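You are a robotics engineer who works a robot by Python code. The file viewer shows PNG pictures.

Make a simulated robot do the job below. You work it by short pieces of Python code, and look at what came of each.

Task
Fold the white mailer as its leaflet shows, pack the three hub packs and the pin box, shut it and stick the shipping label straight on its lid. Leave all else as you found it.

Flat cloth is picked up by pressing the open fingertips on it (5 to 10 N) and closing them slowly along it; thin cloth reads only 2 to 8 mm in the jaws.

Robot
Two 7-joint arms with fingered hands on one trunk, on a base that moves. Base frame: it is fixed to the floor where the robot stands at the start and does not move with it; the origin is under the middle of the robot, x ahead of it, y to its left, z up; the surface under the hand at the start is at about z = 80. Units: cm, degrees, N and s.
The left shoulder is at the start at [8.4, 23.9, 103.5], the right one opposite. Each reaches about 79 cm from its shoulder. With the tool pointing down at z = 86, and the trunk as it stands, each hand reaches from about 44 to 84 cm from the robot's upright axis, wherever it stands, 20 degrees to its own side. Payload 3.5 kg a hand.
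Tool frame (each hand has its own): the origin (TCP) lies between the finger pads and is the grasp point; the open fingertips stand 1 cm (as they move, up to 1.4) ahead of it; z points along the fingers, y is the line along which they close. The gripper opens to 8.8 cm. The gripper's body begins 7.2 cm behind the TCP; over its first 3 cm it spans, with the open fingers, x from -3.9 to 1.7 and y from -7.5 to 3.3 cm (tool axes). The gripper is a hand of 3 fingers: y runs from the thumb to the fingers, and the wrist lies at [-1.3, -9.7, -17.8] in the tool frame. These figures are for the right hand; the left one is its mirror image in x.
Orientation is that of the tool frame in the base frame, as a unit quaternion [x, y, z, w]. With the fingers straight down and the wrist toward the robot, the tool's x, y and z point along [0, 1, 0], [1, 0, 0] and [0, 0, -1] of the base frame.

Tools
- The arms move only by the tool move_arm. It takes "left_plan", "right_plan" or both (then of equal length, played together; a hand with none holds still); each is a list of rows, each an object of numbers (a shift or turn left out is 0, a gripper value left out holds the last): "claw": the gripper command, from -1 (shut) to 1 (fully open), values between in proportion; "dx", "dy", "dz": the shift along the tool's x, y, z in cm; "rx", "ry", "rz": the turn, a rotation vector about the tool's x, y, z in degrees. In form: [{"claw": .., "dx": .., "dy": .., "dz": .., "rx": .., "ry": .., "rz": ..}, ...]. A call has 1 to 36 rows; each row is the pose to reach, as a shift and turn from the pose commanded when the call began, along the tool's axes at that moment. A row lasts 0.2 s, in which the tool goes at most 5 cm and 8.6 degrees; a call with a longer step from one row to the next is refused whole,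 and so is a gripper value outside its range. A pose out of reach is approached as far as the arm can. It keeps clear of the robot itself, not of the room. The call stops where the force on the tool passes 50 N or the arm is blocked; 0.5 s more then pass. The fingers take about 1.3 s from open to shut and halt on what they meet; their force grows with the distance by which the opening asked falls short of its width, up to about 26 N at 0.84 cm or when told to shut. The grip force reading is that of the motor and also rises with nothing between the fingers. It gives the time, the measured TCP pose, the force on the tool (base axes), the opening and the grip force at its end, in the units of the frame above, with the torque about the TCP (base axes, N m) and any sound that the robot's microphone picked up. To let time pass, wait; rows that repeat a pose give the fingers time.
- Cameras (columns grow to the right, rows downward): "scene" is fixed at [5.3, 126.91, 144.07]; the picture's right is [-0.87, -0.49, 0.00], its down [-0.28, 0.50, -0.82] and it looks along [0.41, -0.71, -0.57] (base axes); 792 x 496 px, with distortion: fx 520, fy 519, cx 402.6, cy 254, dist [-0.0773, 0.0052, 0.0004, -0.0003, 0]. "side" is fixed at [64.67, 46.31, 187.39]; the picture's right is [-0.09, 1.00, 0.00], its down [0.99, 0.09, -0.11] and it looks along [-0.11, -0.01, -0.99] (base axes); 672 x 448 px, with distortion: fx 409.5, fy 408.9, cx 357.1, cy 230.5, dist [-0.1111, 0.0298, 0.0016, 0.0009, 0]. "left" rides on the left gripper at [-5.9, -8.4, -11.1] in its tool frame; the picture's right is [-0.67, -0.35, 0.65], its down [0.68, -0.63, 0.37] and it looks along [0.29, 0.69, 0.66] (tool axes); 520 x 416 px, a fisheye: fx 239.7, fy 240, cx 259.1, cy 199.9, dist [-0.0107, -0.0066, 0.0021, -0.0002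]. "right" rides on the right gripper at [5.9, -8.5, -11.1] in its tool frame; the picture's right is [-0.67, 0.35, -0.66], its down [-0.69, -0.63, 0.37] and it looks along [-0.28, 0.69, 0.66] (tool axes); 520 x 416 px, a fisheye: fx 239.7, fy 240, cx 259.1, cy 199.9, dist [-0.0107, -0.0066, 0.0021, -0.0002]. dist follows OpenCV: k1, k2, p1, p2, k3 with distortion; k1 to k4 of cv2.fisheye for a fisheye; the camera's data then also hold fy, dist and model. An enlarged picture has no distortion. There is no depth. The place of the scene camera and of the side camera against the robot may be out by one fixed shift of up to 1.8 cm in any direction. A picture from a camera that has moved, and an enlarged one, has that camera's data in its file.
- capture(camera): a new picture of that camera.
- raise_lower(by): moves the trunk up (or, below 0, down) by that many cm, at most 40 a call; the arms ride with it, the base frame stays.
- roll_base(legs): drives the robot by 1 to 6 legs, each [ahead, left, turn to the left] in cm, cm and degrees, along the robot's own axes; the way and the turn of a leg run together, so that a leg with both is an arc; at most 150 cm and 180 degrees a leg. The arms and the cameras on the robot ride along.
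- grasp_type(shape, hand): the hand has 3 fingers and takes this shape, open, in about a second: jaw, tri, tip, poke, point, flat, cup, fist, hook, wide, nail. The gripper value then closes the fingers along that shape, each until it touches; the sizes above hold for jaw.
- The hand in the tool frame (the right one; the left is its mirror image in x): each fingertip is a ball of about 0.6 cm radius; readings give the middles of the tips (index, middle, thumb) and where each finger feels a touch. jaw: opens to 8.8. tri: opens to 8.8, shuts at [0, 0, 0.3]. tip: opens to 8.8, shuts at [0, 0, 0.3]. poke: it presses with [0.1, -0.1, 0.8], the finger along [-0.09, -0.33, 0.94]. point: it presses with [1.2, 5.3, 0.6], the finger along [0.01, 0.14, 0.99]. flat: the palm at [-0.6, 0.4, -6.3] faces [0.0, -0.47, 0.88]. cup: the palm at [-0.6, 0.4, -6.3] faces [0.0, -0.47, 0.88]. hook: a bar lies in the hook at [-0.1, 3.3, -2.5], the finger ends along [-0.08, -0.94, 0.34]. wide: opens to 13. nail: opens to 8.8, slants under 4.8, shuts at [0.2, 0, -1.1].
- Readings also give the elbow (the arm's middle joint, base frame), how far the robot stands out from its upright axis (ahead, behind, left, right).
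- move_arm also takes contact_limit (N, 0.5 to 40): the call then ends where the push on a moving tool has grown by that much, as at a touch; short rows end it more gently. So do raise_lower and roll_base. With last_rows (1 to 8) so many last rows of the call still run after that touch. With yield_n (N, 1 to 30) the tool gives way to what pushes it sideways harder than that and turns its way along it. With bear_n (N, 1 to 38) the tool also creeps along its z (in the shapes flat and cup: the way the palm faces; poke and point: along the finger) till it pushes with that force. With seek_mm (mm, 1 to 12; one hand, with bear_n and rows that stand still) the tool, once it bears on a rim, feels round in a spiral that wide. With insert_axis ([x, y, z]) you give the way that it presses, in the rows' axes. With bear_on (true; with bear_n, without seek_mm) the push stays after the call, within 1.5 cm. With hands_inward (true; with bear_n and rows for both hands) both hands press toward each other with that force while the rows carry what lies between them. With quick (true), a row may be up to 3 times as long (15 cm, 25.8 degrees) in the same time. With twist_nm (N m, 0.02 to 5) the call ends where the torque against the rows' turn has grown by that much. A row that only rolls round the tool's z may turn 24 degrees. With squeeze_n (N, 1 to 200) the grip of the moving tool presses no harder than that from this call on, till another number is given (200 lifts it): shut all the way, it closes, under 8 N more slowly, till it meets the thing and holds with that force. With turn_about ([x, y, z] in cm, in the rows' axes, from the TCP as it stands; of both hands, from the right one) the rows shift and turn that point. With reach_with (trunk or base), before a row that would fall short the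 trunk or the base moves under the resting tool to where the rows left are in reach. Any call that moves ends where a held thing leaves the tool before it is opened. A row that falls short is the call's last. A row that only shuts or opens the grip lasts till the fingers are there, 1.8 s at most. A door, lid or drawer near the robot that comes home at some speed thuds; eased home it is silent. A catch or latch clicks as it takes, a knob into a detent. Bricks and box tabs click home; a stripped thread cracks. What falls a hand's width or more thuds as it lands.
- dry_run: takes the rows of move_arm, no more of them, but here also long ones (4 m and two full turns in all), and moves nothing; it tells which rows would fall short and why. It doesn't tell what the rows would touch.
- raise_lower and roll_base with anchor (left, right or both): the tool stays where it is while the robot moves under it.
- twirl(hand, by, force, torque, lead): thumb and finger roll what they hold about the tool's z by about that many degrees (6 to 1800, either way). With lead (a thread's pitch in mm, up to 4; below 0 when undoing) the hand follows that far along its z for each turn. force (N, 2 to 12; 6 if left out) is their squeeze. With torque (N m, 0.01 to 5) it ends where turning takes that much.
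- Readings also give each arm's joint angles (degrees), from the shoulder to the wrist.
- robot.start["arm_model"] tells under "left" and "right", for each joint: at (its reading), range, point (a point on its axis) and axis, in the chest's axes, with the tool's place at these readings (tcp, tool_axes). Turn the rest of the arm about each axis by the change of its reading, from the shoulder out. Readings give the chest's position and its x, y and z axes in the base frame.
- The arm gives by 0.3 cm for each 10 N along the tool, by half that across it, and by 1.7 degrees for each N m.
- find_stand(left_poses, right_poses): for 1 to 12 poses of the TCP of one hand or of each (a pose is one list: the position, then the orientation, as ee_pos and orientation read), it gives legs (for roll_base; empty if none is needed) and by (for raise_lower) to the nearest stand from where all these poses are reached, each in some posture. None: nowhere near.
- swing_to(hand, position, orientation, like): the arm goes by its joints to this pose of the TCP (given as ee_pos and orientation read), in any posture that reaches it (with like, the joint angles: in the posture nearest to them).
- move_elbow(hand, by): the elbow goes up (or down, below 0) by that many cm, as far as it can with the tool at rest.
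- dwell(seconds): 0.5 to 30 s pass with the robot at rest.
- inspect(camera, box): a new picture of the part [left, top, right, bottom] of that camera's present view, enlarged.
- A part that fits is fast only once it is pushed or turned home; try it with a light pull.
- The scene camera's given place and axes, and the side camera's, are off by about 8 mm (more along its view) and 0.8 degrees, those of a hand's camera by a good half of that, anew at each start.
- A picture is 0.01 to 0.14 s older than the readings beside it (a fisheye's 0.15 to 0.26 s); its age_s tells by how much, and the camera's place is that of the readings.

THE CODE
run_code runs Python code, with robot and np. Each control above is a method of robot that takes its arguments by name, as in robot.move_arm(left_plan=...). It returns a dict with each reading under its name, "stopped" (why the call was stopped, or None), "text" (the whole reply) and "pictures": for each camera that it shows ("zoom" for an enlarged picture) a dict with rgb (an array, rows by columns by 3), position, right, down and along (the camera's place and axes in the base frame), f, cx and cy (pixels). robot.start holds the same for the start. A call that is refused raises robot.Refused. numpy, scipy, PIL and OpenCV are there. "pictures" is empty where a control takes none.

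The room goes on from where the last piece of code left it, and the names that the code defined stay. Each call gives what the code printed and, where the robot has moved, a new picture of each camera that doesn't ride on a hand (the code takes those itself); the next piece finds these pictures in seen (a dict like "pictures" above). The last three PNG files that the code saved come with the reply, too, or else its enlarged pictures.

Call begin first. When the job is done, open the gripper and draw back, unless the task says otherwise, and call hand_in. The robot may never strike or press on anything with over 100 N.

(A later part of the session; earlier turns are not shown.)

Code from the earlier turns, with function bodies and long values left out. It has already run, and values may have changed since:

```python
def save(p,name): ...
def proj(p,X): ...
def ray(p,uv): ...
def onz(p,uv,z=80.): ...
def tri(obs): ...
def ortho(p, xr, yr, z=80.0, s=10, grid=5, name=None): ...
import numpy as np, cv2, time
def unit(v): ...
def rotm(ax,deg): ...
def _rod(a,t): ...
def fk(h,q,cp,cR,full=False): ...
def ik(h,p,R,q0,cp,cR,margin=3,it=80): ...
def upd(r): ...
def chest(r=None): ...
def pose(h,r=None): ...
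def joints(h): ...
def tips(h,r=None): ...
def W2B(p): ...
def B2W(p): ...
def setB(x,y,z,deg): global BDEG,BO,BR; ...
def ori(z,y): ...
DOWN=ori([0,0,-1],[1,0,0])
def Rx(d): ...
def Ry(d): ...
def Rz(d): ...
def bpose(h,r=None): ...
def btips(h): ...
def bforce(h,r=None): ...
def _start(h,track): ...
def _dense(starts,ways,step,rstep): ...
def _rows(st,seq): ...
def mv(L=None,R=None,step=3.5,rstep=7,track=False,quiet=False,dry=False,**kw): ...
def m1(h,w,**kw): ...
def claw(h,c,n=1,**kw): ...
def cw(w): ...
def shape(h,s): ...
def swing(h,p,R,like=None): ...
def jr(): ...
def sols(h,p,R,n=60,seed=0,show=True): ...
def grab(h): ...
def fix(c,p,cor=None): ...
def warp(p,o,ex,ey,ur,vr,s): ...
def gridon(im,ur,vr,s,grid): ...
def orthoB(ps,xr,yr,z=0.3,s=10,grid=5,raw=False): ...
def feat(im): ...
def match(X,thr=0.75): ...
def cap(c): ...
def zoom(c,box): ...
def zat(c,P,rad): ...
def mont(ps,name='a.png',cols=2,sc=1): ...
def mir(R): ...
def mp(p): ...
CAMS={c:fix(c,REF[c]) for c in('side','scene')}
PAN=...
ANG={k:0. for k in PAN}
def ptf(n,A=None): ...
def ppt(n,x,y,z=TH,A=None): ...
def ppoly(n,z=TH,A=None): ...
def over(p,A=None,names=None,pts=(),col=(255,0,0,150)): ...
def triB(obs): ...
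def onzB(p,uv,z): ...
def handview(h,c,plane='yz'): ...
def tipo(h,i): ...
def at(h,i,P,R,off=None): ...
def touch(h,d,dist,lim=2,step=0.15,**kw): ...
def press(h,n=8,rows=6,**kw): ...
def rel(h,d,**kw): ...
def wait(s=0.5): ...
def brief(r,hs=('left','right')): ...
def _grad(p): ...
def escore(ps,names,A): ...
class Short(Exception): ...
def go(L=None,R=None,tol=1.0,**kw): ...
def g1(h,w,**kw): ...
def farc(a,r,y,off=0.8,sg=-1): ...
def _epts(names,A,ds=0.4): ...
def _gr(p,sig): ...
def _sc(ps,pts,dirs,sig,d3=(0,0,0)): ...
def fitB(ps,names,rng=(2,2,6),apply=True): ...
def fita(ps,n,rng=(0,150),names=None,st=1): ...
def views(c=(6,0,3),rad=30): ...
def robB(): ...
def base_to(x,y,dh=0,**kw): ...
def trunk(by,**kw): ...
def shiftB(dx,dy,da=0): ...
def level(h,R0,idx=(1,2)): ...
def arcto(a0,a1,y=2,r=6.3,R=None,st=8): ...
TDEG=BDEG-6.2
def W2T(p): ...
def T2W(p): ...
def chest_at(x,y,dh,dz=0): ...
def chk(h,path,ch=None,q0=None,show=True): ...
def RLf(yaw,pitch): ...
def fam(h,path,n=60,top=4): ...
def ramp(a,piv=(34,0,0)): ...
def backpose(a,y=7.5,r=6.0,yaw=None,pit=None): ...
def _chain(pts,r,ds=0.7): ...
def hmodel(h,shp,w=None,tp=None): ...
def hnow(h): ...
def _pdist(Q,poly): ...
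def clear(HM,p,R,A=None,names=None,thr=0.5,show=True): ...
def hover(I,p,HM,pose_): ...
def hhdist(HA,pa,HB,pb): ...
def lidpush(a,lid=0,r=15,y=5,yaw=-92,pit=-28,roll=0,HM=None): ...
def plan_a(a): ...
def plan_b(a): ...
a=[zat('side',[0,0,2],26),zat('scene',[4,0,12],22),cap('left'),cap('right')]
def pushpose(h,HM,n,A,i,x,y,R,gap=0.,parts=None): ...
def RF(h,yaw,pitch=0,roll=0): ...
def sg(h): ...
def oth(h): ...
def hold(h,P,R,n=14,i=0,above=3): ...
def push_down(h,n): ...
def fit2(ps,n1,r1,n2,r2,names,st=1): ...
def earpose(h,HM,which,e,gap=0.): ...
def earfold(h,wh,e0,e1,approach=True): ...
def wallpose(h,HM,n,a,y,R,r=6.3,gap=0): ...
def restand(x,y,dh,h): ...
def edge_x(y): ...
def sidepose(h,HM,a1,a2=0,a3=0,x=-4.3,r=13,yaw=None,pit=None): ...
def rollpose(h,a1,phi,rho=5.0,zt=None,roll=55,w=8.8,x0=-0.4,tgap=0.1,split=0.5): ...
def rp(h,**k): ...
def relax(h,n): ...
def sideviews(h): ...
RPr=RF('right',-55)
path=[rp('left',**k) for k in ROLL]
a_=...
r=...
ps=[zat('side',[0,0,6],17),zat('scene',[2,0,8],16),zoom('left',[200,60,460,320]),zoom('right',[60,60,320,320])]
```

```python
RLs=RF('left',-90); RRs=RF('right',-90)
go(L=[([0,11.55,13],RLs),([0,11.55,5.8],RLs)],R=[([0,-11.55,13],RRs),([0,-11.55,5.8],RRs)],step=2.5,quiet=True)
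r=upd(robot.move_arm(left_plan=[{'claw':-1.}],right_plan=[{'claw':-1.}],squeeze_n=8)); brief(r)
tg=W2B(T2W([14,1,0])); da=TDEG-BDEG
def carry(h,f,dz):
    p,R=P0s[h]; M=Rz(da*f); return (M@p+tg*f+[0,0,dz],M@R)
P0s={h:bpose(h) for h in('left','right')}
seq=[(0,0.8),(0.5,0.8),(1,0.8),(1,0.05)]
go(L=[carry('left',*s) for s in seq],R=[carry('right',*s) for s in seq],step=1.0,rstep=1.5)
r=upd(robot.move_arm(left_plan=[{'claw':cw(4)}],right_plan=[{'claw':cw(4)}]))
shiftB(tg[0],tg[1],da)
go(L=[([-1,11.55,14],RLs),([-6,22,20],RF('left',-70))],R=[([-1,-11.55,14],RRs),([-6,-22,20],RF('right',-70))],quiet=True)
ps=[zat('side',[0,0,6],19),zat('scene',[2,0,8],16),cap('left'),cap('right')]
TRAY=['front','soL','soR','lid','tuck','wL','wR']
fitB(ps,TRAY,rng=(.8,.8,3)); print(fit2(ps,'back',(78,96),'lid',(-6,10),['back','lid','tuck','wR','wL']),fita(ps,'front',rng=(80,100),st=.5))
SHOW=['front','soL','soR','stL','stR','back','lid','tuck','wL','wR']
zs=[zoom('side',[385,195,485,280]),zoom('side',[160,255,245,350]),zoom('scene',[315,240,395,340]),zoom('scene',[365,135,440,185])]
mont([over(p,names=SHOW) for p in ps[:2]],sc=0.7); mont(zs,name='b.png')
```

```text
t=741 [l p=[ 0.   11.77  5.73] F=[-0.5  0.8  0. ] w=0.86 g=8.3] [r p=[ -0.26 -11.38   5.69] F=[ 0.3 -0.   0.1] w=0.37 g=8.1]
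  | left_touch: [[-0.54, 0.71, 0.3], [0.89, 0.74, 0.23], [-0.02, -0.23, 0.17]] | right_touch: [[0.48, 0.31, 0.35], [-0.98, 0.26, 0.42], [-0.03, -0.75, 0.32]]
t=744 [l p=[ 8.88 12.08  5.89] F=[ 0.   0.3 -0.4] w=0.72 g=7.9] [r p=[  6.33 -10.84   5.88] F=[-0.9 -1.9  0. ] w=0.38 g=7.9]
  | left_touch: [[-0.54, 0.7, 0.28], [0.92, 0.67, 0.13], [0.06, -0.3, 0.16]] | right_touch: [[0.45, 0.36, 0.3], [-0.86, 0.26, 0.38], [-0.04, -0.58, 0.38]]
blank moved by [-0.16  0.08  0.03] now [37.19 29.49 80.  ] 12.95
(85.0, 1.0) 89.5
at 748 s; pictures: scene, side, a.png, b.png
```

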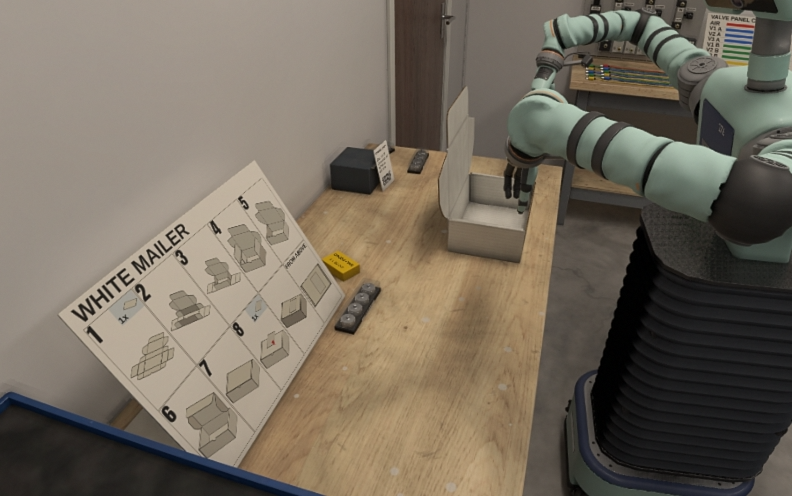

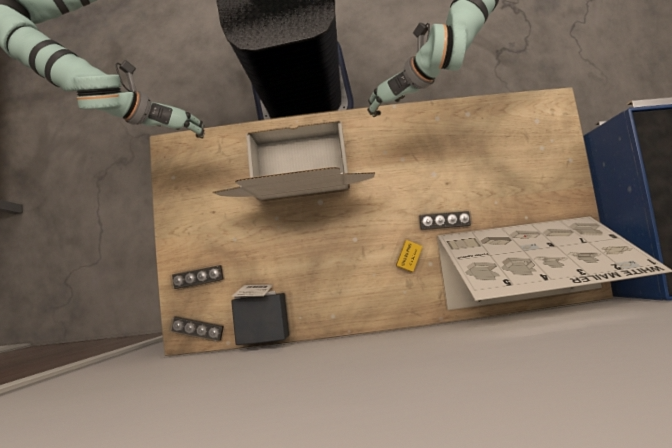

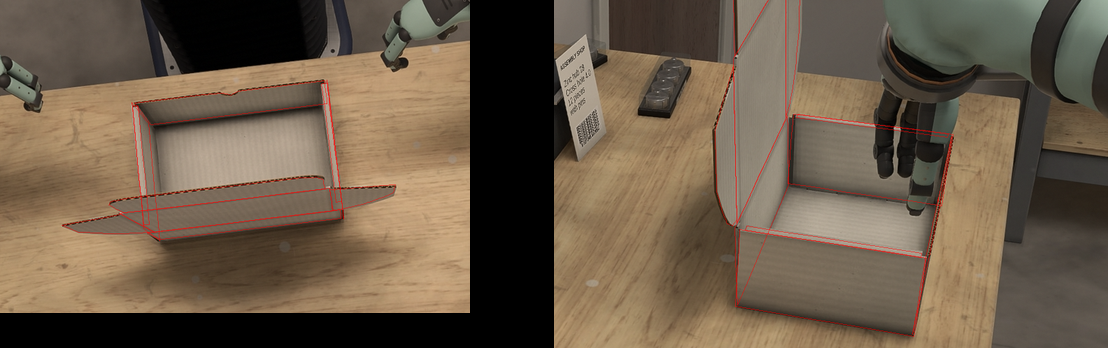

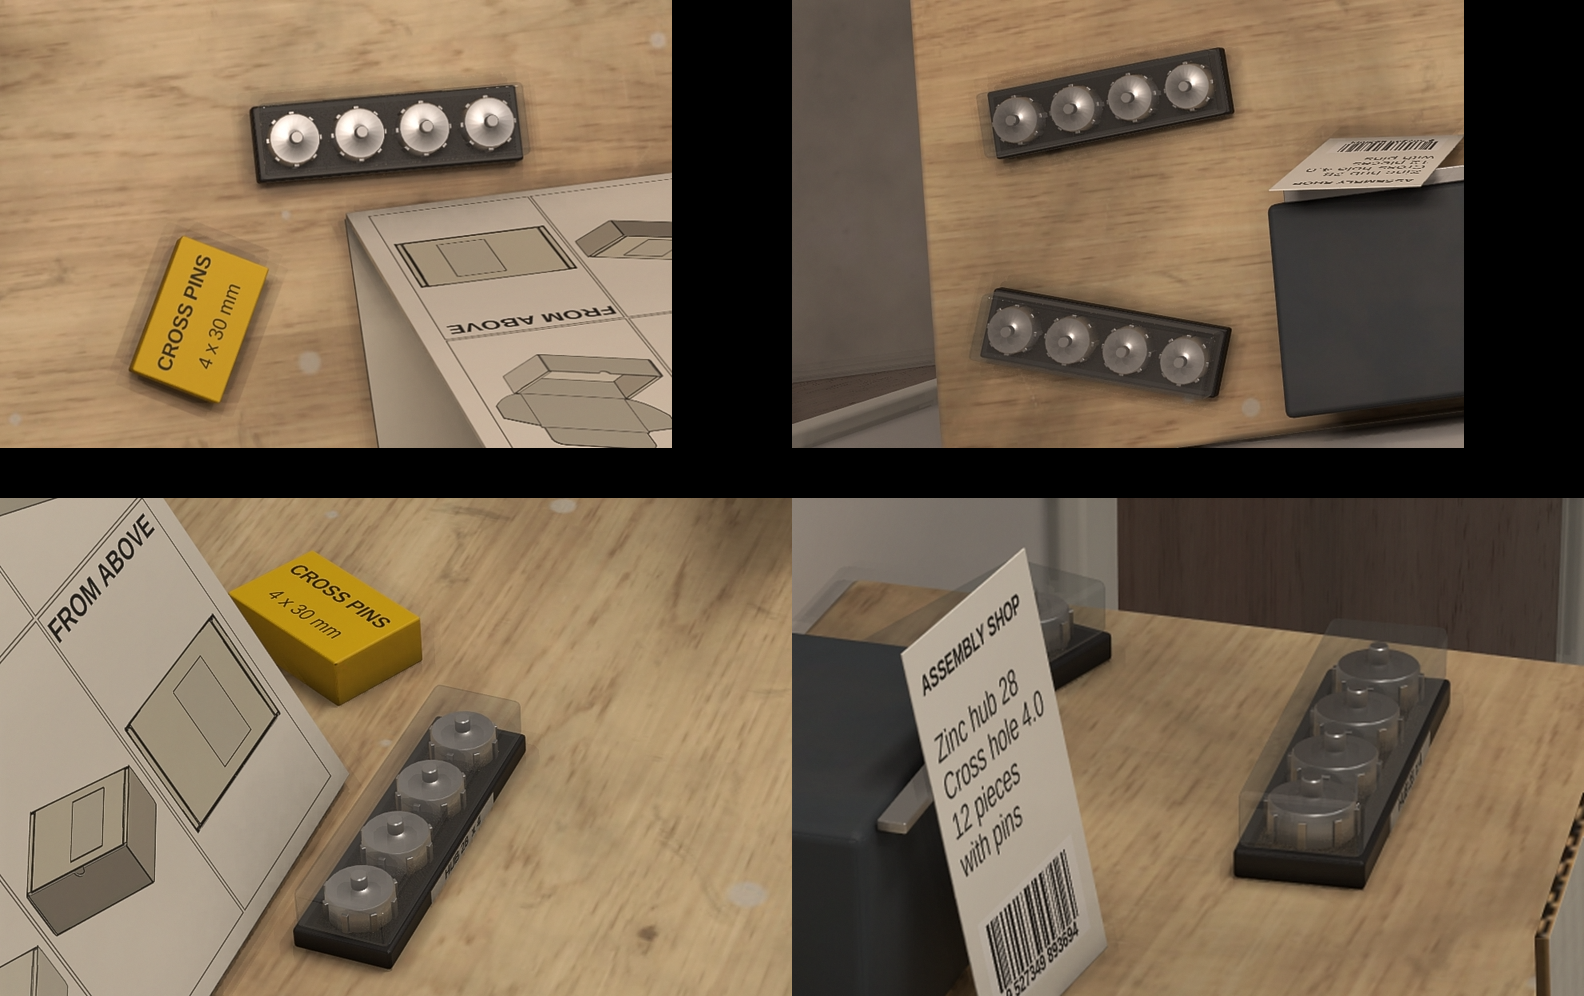

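```python
A_=[triB([(zs[0],a),(zs[2],b)]) for a,b in zip([(297,137),(362,133),(427,127),(491,121)],[(463,222),(430,275),(395,328),(358,385)])]; print('A',A_)
P_=[triB([(zs[0],a),(zs[2],b)]) for a,b in zip([(181,237),(268,268),(221,402),(131,370)],[(420,120),(337,165),(232,95),(311,53)])]; print('pin',P_)
B_=[triB([(zs[1],a),(zs[3],b)]) for a,b in zip([(216,120),(274,109),(333,98),(391,88)],[(587,149),(565,191),(543,234),(518,277)])]; print('B',B_)
zn=np.mean([a[0][2] for a in A_]); C_=[onzB(zs[1],uv,zn) for uv in[(212,331),(270,341),(329,352),(388,362)]]; print('C',C_)
print('leaflet foot',triB([(zs[0],(347,214)),(zs[2],(349,277))]),onzB(zs[0],(670,173),0.3))
print('pack A base corners',[onzB(zs[0],uv,1.0) for uv in[(251,108),(257,182),(522,158),(516,86)]],'blister top',triB([(zs[0],(523,84)),(zs[2],(392,415))]))
print('leaflet top',triB([(CAMS['side'],(475,301)),(CAMS['scene'],(255,161))]))
print('label',[triB([(zs[1],a),(zs[3],b)]) for a,b in zip([(478,190),(631,186),(540,137)],[(232,50),(110,155),(314,447)])])
print('wall foot',onzB(CAMS['side'],(170,353),0),onzB(CAMS['side'],(440,316),0))
orthoB([CAMS['side']]+zs[:2],(10,50),(-44,52),z=2.5,s=16,grid=2).save('a.png')
```

```text
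A [(array([18.86, 30.67,  2.34]), array([0.05, 0.05])), (array([19.01, 33.87,  2.17]), array([0.06, 0.06])), (array([19.12, 37.07,  2.15]), array([0.04, 0.04])), (array([19.23, 40.25,  2.06]), array([0., 0.]))]
pin [(array([23.  , 24.47,  2.04]), array([0.03, 0.03])), (array([25.  , 28.43,  2.13]), array([0.05, 0.05])), (array([31.05, 25.26,  2.14]), array([0.13, 0.13])), (array([29.12, 21.23,  2.02]), array([0., 0.]))]
B [(array([ 26.34, -34.77,   2.3 ]), array([0., 0.])), (array([ 26.13, -31.55,   2.32]), array([0., 0.])), (array([ 25.89, -28.27,   2.38]), array([0.03, 0.03])), (array([ 25.72, -25.03,   2.47]), array([0.04, 0.04]))]
C [array([ 37.69, -35.86,   2.18]), array([ 38.6 , -32.77,   2.18]), array([ 39.57, -29.63,   2.18]), array([ 40.49, -26.49,   2.18])]
leaflet foot (array([22.74, 32.94,  0.48]), array([0.05, 0.05])) [22.68 49.16  0.3 ]
pack A base corners [array([17.05, 28.89,  1.  ]), array([20.72, 28.68,  1.  ]), array([21.12, 41.79,  1.  ]), array([17.54, 42.04,  1.  ])] blister top (array([17.49, 41.87,  2.48]), array([0.2, 0.2]))
leaflet top (array([37.84, 32.94, 26.28]), array([0.2, 0.2]))
label [(array([ 31.69, -18.07,  11.13]), array([0.05, 0.05])), (array([ 32.38, -10.44,  11.18]), array([0.08, 0.08])), (array([ 29.39, -17.79,   0.07]), array([0.01, 0.01]))]
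wall foot [ 44.64 -39.2    0.  ] [43.19 30.84  0.  ]
at 748 s; pictures: a.png
```

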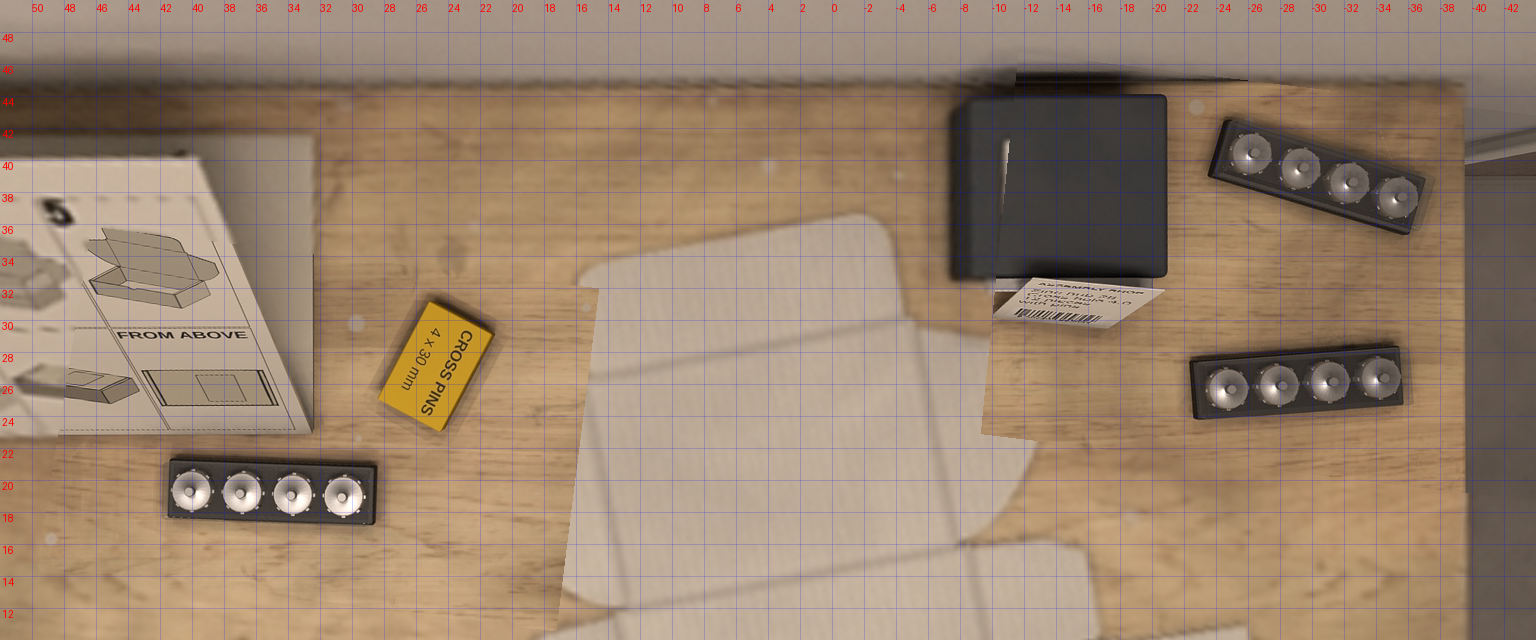

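```python
ITEMS={'A':(B2W([19.06,35.45,0]),BDEG-2.2),'pin':(B2W([27.04,24.85,0]),BDEG-27.6),'B':(B2W([26.0,-29.9,0]),BDEG+3.7),'C':(B2W([39.1,-31.2,0]),BDEG-16.7)}
LABEL=[B2W(p) for p in([31.69,-18.07,11.13],[32.38,-10.44,11.18],[29.39,-17.79,0.07])]
def item(n,z=1.45,pit=0):
    p,a=ITEMS[n]; return (W2B(p)+[0,0,z],Rz(a-BDEG)@Ry(pit)@DOWN)
go(L=[([-10,26,26],RF('left',-50))],R=[([-10,-26,26],RF('right',-40))],quiet=True,tol=3)
trunk(-7); print(robB(),edge_x(0)); jr()
def up(w,d): return (w[0]+[0,0,d],w[1])
place=lambda y,h='right':(np.array([0.3,y,1.8]),RF(h,-90))
for st in((-44,-12,10),(-44,-16,22),(-44,-20,32)):
    ch=chest_at(*st); print(st)
    chk('right',[up(item('B'),12),item('B'),up(item('C'),12),item('C'),up(place(-6.3),12),place(-6.3),place(-1.1)],ch,q0=[70,40,-70,70,80,-70,90])
```

```text
trunk [-11.8, 33.7] chest [-46.48  -2.14  23.1 ] 
[-52.42  -2.68   5.25] -13.843579360338358
left [ 74.6 102.3 -33.6 123.  -81.9  74.7 150.1] elbow [-38.23  50.88  30.88]
right [ 68.5 128.9 -33.6 136.6 139.1 -54.6  17.9] elbow [-39.5  -50.97  38.36]
(-44, -12, 10)
  e=0.0 mg=52 [ 91.  74. -58.  92.  94. -87.  73.] elbow [ -4. -51.  26.] wrist [ 16. -32.  31.]
  e=0.0 mg=51 [ 79.  71. -61.  93.  78. -73.  75.] elbow [ -4. -52.  21.] wrist [ 16. -32.  19.]
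  e=0.0 mg=31 [104.  45. -61.  33.  83. -84.  63.] elbow [  2. -37.  27.] wrist [ 29. -30.  31.]
  e=0.0 mg=34 [ 93.  43. -64.  36.  77. -71.  65.] elbow [  2. -38.  21.] wrist [ 29. -30.  19.]
  e=0.0 mg=26 [ 96.  58. -55. 118. 118. -77.  25.] elbow [  0. -44.  25.] wrist [  2. -16.  32.]
  e=0.0 mg=24 [ 81.  54. -60. 120.  99. -68.  20.] elbow [ -1. -45.  17.] wrist [  2. -16.  20.]
  e=0.0 mg=31 [ 85.  44. -63. 113.  96. -70.  24.] elbow [  1. -39.  17.] wrist [  2. -11.  20.]
(-44, -16, 22)
  e=0.0 mg=41 [ 85.  92. -57. 103.  96. -85.  80.] elbow [ -2. -54.  29.] wrist [ 16. -32.  31.]
  e=0.0 mg=40 [ 72.  88. -62. 104.  77. -70.  85.] elbow [ -1. -54.  25.] wrist [ 16. -32.  19.]
  e=0.0 mg=56 [ 95.  68. -61.  58.  88. -91.  79.] elbow [  5. -43.  26.] wrist [ 29. -30.  31.]
  e=0.0 mg=58 [ 83.  65. -63.  60.  78. -77.  81.] elbow [  4. -44.  21.] wrist [ 29. -30.  19.]
  e=0.0 mg=18 [ 93.  70. -54. 126. 116. -74.  33.] elbow [  4. -44.  26.] wrist [  2. -16.  32.]
  e=0.0 mg=17 [ 77.  65. -59. 127.  93. -65.  30.] elbow [  4. -45.  19.] wrist [  2. -16.  20.]
  e=0.0 mg=24 [ 81.  55. -62. 120.  91. -68.  34.] elbow [  5. -39.  18.] wrist [  2. -11.  20.]
(-44, -20, 32)
  e=0.0 mg=35 [ 79. 106. -57. 109.  97. -81.  84.] elbow [ -1. -55.  31.] wrist [ 16. -32.  31.]
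  e=0.0 mg=33 [ 67. 101. -64. 111.  76. -65.  92.] elbow [  1. -54.  28.] wrist [ 16. -32.  19.]
  e=0.0 mg=64 [ 88.  83. -59.  70.  91. -93.  86.] elbow [  6. -46.  27.] wrist [ 29. -30.  31.]
  e=0.0 mg=67 [ 76.  80. -63.  71.  81. -77.  90.] elbow [  6. -46.  23.] wrist [ 29. -30.  19.]
  e=0.0 mg=14 [ 90.  79. -51. 130. 114. -73.  39.] elbow [  7. -44.  27.] wrist [  2. -16.  32.]
  e=0.0 mg=12 [ 73.  74. -57. 132.  88. -63.  38.] elbow [  7. -44.  20.] wrist [  2. -16.  20.]
  e=0.0 mg=20 [ 78.  63. -59. 124.  87. -68.  41.] elbow [  8. -39.  19.] wrist [  2. -11.  20.]
at 751 s; pictures: scene, side
```

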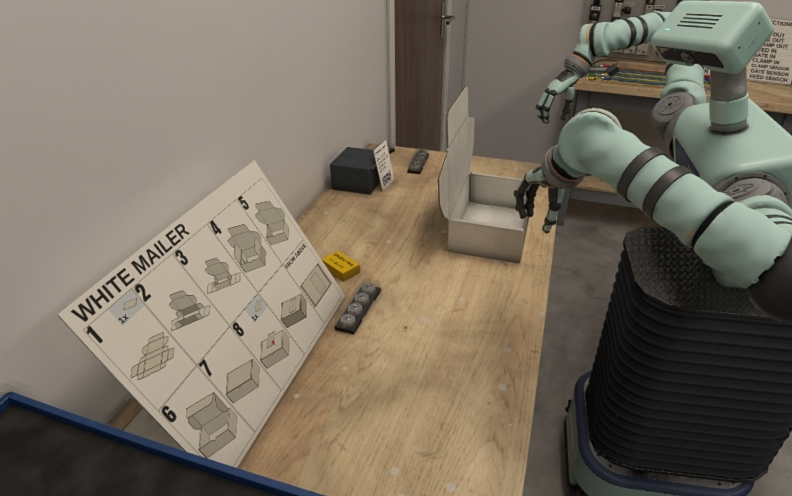

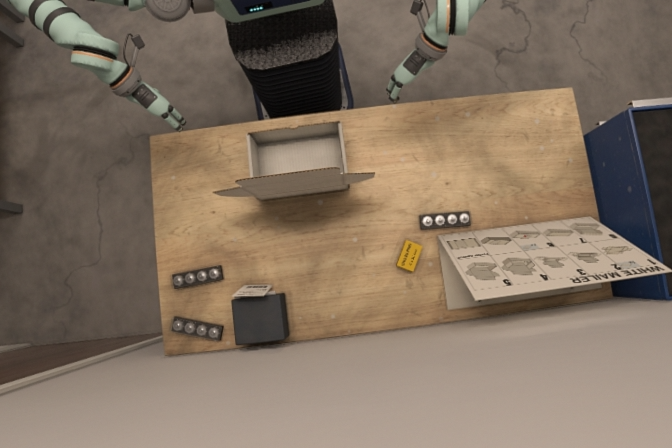

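```python
rel('left',[-4,3,2],quiet=True,tol=3) if False else None
base_to(*robB()[:2],14); base_to(-45,-14,14); print(bpose('left')[0],bpose('right')[0])
claw('right',cw(6))
wB=item('B')
go(R=[([-2,-34,18],DOWN),up(wB,12)],quiet=True); jr()
go(R=[up(wB,5)],quiet=True); wait()
a=zat('right',wB[0],9)
go(R=[wB],step=1,contact_limit=4)
mont([over(a,names=[],pts=[wB[0]+[0,d,0.85] for d in(-4.8,-1.6,1.6,4.8)]),zat('side',wB[0]+[0,0,2],10)])
```

```text
robot at [-52.61  -2.87  14.35]
robot at [-44.85 -13.68  14.25]
[-7.22 20.98 18.97] [  0.7  -30.43  18.94]
t=757 [r p=[ -0.41 -32.5   18.43] F=[-0.9  0.1  0.1] w=6.02 g=0.0]
  | right hand out of reach, approached as far as the arm can: row 5 (row 5: joint 2, 4 at its end (1 is at the shoulder); short by 0.9 cm and 8.0 degrees)
Traceback (most recent call last):
  File "code92", line 6, in <module>
    go(R=[([-2,-34,18],DOWN),up(wB,12)],quiet=True); jr()
    ~~^^^^^^^^^^^^^^^^^^^^^^^^^^^^^^^^^^^^^^^^^^^^^
Short: right hand fell short: at [ -0.41 -32.5   18.43], wanted [ 26.   -29.9   13.45]
at 757 s; pictures: scene, side
```

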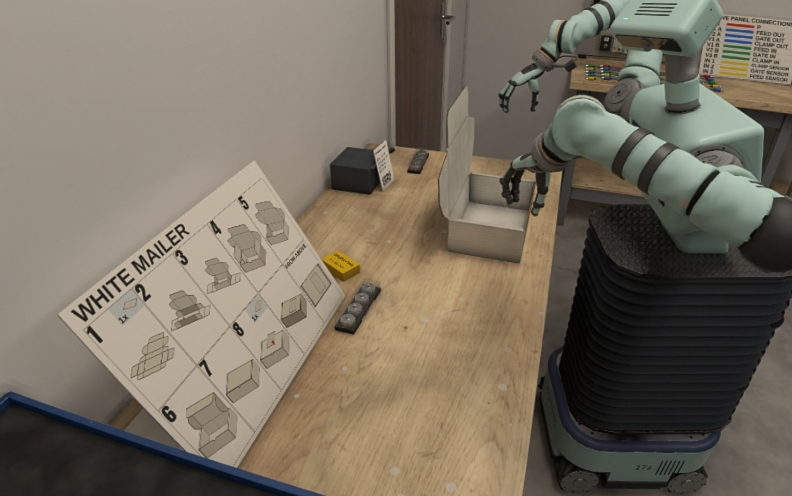

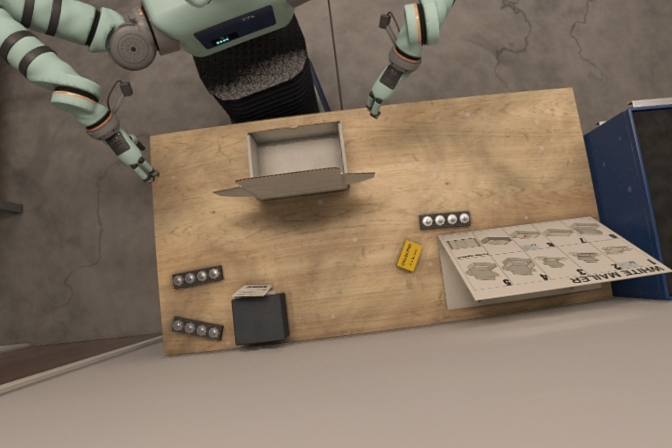

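```python
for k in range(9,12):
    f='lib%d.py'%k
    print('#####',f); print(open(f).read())
print(ITEMS); print(PAN); print(ANG)
for n in 'A','B','C','pin': print(n,item(n))
print(place(-6.3,'right'))
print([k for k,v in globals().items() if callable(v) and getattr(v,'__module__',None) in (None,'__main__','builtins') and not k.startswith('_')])
```

```text
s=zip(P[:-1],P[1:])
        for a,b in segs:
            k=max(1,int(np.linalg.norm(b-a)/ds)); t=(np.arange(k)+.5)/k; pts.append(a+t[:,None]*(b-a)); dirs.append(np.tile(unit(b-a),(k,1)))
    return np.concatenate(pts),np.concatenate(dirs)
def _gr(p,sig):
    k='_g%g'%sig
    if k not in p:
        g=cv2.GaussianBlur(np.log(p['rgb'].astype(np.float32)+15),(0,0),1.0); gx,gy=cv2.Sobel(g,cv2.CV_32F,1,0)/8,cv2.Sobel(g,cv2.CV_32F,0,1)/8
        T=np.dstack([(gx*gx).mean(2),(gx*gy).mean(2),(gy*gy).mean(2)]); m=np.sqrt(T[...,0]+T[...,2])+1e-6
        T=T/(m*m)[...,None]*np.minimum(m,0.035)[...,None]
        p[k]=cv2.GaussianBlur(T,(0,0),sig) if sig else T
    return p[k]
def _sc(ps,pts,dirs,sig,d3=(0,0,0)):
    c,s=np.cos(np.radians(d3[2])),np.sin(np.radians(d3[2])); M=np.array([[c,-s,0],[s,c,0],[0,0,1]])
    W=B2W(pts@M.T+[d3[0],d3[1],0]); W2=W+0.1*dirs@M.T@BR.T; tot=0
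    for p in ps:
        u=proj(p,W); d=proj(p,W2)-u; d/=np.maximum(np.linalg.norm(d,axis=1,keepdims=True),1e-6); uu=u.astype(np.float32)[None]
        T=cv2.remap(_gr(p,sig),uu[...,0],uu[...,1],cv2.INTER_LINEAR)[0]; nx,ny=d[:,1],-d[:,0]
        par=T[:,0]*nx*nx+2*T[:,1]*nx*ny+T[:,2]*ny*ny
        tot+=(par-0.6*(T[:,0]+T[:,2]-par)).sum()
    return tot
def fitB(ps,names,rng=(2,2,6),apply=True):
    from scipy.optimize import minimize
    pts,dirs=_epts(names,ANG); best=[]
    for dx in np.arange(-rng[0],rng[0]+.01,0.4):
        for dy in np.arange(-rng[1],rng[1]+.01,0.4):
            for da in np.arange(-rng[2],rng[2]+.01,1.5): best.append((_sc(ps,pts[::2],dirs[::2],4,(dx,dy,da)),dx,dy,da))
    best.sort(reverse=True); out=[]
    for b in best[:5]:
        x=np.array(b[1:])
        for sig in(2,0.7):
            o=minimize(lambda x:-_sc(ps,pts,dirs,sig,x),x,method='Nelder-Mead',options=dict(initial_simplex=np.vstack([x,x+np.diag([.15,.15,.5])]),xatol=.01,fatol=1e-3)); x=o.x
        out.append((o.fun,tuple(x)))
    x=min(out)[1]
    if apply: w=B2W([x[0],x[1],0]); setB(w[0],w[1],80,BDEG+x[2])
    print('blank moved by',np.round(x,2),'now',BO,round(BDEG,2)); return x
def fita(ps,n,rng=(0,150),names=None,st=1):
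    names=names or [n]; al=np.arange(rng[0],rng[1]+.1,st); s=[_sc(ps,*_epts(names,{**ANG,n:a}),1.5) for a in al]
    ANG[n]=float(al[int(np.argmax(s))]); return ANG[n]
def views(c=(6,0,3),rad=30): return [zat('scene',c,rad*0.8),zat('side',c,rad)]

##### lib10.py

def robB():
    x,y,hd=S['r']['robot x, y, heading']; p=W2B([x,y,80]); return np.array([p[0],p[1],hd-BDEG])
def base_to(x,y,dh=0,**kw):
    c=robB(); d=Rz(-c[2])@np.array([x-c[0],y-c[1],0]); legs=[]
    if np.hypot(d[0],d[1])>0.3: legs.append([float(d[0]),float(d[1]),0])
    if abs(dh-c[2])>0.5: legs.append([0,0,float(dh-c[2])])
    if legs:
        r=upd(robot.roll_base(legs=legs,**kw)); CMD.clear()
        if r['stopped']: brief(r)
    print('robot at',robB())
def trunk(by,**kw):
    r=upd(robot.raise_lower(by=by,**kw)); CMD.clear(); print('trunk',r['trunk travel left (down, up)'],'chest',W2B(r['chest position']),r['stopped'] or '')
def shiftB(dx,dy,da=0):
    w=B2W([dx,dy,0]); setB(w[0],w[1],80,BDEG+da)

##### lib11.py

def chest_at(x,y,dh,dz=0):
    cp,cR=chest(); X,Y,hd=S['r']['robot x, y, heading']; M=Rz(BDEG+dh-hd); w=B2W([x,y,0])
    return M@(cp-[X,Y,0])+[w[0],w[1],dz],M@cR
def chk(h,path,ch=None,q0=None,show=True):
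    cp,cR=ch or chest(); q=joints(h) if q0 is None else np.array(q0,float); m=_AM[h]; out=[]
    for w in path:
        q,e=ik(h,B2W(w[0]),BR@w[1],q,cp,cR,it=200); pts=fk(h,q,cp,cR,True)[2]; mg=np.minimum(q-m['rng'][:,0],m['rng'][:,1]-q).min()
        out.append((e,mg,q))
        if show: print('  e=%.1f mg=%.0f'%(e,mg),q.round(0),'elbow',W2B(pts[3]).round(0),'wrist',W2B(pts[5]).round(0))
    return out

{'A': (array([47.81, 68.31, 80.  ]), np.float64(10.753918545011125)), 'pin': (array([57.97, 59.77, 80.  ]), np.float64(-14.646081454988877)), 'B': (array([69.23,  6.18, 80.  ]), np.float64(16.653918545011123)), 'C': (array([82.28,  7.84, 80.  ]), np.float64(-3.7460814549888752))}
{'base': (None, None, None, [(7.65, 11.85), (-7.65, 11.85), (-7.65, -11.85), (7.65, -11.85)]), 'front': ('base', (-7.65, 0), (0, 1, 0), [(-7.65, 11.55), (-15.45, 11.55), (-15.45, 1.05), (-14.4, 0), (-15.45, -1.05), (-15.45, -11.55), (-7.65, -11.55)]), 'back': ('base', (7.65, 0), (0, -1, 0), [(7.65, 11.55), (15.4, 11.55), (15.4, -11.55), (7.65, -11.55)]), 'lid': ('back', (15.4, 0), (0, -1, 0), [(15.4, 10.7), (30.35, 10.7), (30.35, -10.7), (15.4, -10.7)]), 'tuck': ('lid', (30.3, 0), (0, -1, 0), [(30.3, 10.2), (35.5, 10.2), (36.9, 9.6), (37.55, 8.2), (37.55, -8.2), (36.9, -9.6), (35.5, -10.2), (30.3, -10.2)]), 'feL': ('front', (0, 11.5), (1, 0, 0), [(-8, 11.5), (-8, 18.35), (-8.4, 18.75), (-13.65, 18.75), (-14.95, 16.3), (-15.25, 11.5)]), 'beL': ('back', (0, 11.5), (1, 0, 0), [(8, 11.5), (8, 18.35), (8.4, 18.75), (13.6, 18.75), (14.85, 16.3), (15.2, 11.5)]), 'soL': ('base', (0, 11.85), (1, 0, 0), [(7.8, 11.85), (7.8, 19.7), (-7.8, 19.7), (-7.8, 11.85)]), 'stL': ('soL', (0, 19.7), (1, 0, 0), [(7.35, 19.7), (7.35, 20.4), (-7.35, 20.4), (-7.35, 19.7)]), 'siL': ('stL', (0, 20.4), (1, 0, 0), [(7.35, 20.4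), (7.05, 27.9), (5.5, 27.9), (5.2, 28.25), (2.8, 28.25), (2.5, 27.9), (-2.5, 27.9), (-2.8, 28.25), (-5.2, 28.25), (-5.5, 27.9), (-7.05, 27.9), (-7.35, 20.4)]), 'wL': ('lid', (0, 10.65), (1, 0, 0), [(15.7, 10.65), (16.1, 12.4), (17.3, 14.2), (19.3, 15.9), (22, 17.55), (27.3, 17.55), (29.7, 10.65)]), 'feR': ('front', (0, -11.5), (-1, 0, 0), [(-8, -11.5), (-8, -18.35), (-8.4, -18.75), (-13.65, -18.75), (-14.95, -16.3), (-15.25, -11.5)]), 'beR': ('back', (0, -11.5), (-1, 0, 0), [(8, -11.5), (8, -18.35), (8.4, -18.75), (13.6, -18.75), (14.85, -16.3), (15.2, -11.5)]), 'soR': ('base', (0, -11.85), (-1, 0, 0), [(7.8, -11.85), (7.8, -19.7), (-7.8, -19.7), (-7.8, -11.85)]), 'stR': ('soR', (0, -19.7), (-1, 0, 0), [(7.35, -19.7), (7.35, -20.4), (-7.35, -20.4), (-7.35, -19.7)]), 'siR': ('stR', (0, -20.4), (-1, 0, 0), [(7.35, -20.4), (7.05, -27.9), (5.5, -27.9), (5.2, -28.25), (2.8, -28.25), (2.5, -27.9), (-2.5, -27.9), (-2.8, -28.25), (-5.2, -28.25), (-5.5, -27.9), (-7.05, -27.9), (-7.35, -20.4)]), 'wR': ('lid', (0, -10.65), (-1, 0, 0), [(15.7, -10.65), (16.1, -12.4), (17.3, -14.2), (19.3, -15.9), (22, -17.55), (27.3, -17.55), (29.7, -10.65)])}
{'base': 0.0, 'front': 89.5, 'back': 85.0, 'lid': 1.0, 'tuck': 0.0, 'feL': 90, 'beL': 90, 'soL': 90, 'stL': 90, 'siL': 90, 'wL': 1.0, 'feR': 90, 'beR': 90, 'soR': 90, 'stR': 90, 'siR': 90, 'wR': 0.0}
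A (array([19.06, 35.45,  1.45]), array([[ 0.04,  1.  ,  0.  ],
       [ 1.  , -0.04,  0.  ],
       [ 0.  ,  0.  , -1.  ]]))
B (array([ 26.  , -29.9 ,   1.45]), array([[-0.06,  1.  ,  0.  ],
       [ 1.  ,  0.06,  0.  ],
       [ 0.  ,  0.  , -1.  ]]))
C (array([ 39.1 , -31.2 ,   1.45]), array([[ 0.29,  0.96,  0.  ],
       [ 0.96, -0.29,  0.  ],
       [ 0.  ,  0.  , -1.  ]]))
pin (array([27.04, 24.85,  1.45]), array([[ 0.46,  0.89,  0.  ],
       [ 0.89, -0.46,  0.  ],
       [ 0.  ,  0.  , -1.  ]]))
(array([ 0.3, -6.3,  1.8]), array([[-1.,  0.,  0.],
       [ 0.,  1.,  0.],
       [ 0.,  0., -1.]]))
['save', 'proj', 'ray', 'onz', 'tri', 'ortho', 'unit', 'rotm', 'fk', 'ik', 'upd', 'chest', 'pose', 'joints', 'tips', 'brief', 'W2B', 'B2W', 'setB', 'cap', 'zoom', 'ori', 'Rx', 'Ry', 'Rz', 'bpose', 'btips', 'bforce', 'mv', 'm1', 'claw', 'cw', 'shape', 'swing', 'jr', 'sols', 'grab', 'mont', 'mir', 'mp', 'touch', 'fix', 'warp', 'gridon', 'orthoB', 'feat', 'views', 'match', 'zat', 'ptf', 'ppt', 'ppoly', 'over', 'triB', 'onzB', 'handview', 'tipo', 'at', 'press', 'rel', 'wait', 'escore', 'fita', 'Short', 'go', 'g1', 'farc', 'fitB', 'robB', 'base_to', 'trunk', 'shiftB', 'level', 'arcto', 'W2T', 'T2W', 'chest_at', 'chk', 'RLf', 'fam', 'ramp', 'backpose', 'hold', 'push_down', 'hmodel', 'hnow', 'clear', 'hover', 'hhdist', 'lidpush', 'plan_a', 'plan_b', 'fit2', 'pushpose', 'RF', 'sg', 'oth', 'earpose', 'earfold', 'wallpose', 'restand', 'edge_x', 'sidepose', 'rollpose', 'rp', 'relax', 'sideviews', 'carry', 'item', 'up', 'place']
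at 757 s; pictures: none, as the robot has not moved
```

```python
a=zat('scene',(15,0,5),42); b=zat('side',(15,0,3),48)
mont([a,b],'a.png',cols=2)
c=cap('right'); d=cap('left'); mont([c,d],'b.png',cols=2)
print(robB()); jr(); print(bpose('right')); print(bpose('left'))
print('chk B'); 
wB=item('B')
chk('right',[((10,-32,15),wB[1]),up(wB,12),up(wB,5),wB]);
```

```text
[-44.86 -13.67  14.25]
left [ 74.6 102.1 -33.9 122.9 -82.1  74.7 150.3] elbow [-38.86  41.22  31.2 ]
right [ 57.1 147.1 -26.7 144.1 128.8 -42.5  45.2] elbow [-30.78 -54.79  44.44]
(array([ -0.41, -32.5 ,  18.43]), array([[-0.37,  0.93, -0.  ],
       [ 0.93,  0.37,  0.  ],
       [ 0.  , -0.  , -1.  ]]))
(array([-7.19, 20.92, 18.97]), array([[ 0.66,  0.76,  0.  ],
       [ 0.76, -0.66,  0.  ],
       [ 0.  ,  0.  , -1.  ]]))
chk B
  e=0.0 mg=3 [ 14. 144.   2. 127. 106. -43.  81.] elbow [-19. -50.  46.] wrist [  0. -34.  33.]
  e=0.0 mg=3 [-43. 144.  53.  83. 111. -54.  63.] elbow [ -7. -47.  37.] wrist [ 16. -32.  31.]
  e=0.0 mg=3 [-55. 144.  60.  84.  97. -49.  70.] elbow [ -6. -48.  34.] wrist [ 16. -32.  24.]
  e=0.7 mg=3 [-63. 144.  62.  86.  86. -44.  76.] elbow [ -5. -48.  32.] wrist [ 16. -32.  19.]
at 757 s; pictures: a.png, b.png
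```

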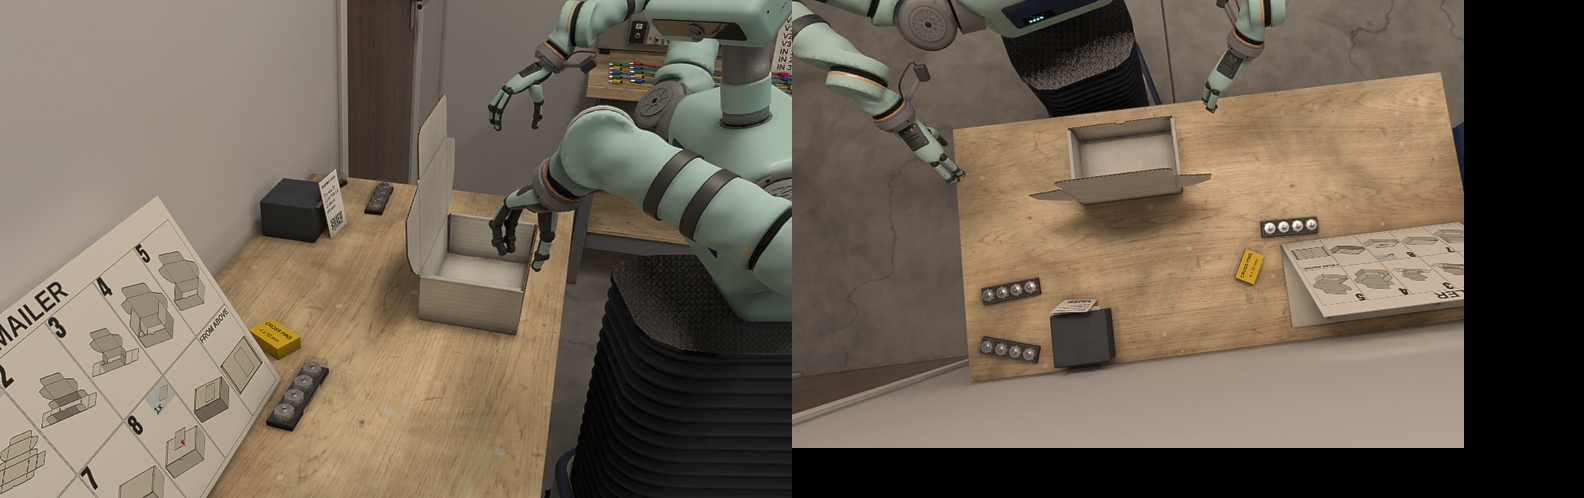

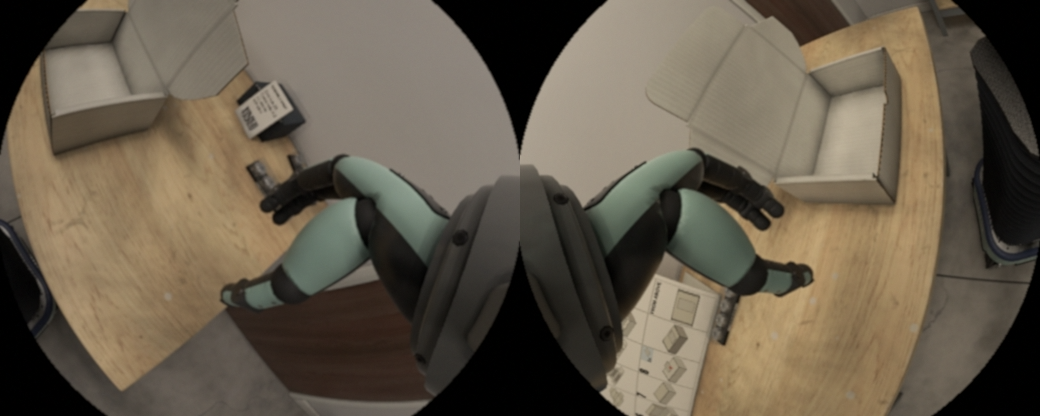

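```python
wB=item('B')
chk('right',[((10,-32,15),wB[1]),up(wB,12),up(wB,5),wB],q0=[70,90,-60,115,90,-70,60]);
go(R=[((8,-32,16),Rz(15)@DOWN)]); jr()
r=upd(robot.move_elbow(hand='right',by=-10)); brief(r); jr()
```

```text
e=0.0 mg=13 [ 85. 103. -51. 131. 103. -90.  94.] elbow [-13. -59.  31.] wrist [  0. -34.  33.]
  e=0.0 mg=51 [ 87.  77. -53.  93.  94. -90.  75.] elbow [ -3. -52.  26.] wrist [ 16. -32.  31.]
  e=0.0 mg=49 [ 79.  76. -55.  95.  85. -81.  76.] elbow [ -4. -52.  23.] wrist [ 16. -32.  24.]
  e=0.0 mg=49 [ 74.  74. -56.  95.  78. -75.  77.] elbow [ -4. -52.  21.] wrist [ 16. -32.  19.]
t=758 [r p=[  8.02 -31.93  16.17] F=[0.2 0.3 0.5] w=6.02 g=0.1]
left [ 74.4 102.2 -33.9 123.1 -82.1  74.4 150.4] elbow [-39.    41.14  30.9 ]
right [ 28.4 129.   -2.8 130.1 110.  -54.7  68. ] elbow [-20.5  -56.6   40.96]
t=760 [l p=[-7.17 20.94 19.  ] F=[ 1.   0.4 -0.5] w=3.74 g=0.0] [r p=[  8.   -31.79  16.19] F=[-0.4 -0.4  1.2] w=6.02 g=0.1]
  | right hand out of reach, approached as far as the arm can: row 1
left [ 75.3 102.6 -33.2 123.  -81.6  75.3 150.2] elbow [-38.89  41.12  30.34]
right [ 14.1 111.4  22.2 129.1 110.1 -78.   75.7] elbow [-16.94 -60.25  32.85]
at 760 s; pictures: scene, side
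```

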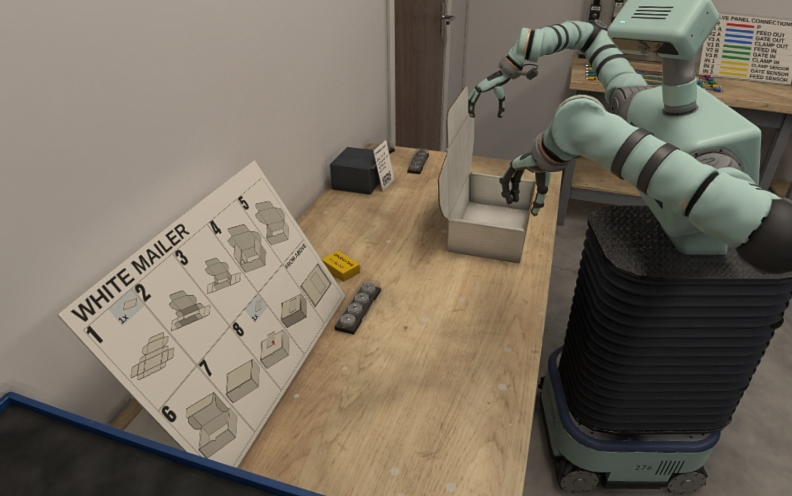

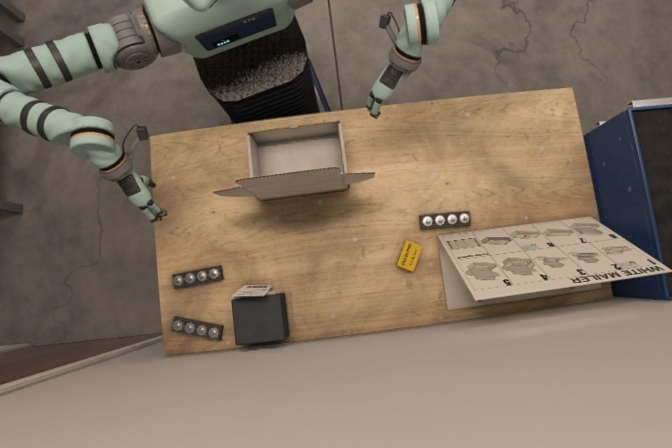

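```python
chk('right',[((14,-31,14),wB[1]),((20,-30.5,13),wB[1]),up(wB,10),up(wB,5),wB]);
go(R=[((14,-31,14),wB[1]),up(wB,10)]); jr()
go(R=[up(wB,4)+(cw(6.0),)]); jr(); print(btips('right'))
def packpts(n,z=2.6):
    p,R=item(n,z=0); ex,ey=R[:,0],R[:,1]
    return [p+a*6.6*ex+b*1.85*ey+[0,0,zz] for a in(-1,1) for b in(-1,1) for zz in (0,)]
a=zat('side',(26,-30,1),12); b=zat('scene',(26,-30,3),12); c=cap('right')
mont([over(a,names=[],pts=packpts('B')),over(b,names=[],pts=packpts('B')),over(c,names=[],pts=packpts('B'))],'a.png',cols=3)
```

```text
e=0.0 mg=10 [ -3. 137.  20. 118. 104. -53.  82.] elbow [-15. -52.  42.] wrist [  4. -33.  32.]
  e=0.0 mg=3 [-18. 144.  27. 102. 109. -45.  72.] elbow [-11. -48.  42.] wrist [ 10. -32.  31.]
  e=0.0 mg=3 [-43. 144.  52.  84. 108. -52.  65.] elbow [ -7. -47.  36.] wrist [ 16. -32.  29.]
  e=0.0 mg=3 [-52. 144.  57.  85.  98. -48.  70.] elbow [ -6. -48.  34.] wrist [ 16. -32.  24.]
  e=0.3 mg=3 [-63. 144.  63.  86.  87. -46.  76.] elbow [ -5. -48.  31.] wrist [ 16. -32.  19.]
t=762 [r p=[ 25.88 -29.88  11.44] F=[-0.4 -0.4 -0.1] w=6.02 g=0.0]
left [ 75.4 102.9 -33.  123.1 -81.4  75.4 150.2] elbow [-38.98  41.19  30.71]
right [-39.5 143.9  47.9  85.6 109.6 -50.5  64.4] elbow [ -7.33 -47.27  37.41]
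t=762 [r p=[ 26.07 -29.9    5.58] F=[-0.2 -0.3 -0.6] w=6.02 g=0.0]
left [ 75.5 103.  -33.  123.1 -81.3  75.5 150.2] elbow [-38.96  41.16  30.55]
right [-46.3 145.6  46.7  87.   98.6 -41.4  70.8] elbow [ -5.68 -46.55  35.52]
[[ 29.66 -29.2    5.4 ]
 [ 29.64 -30.52   5.16]
 [ 22.52 -30.16   5.25]]
at 762 s; pictures: scene, side
```

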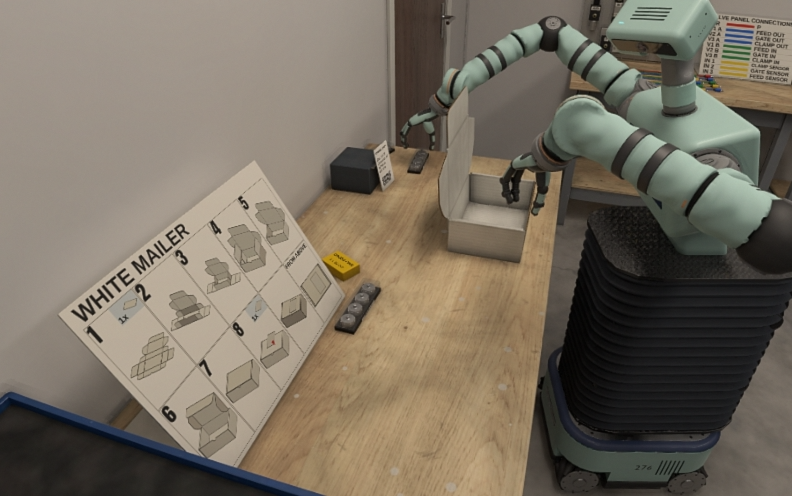

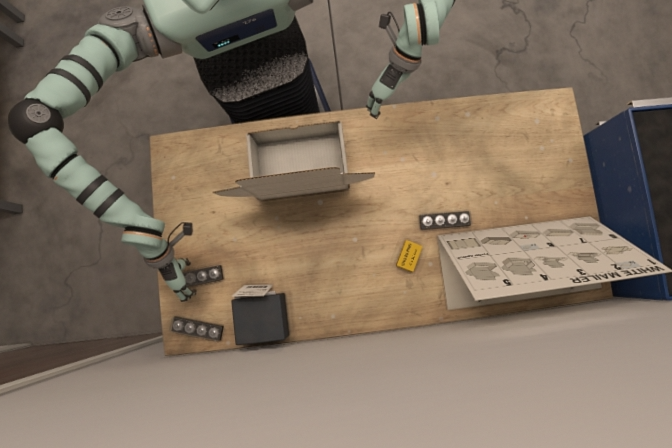

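```python
import os
print(os.path.getmtime('a.png'))
go(R=[up(wB,10)],quiet=True)
r=upd(robot.move_elbow(hand='right',by=-12)); brief(r); jr()
```

```text
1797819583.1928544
t=764 [l p=[-7.41 20.96 19.1 ] F=[ 0.3 -0.4 -0.5] w=3.74 g=0.1] [r p=[ 25.82 -30.09  11.28] F=[-0.4 -0.2  0. ] w=6.02 g=0.1]
  | right hand out of reach, approached as far as the arm can: row 1
left [ 75.4 102.9 -33.1 123.1 -81.4  75.4 150.2] elbow [-38.84  41.01  30.33]
right [-60.1 138.6  78.   84.6 100.5 -64.4  68.1] elbow [ -6.54 -49.78  32.87]
at 764 s; pictures: scene, side
```

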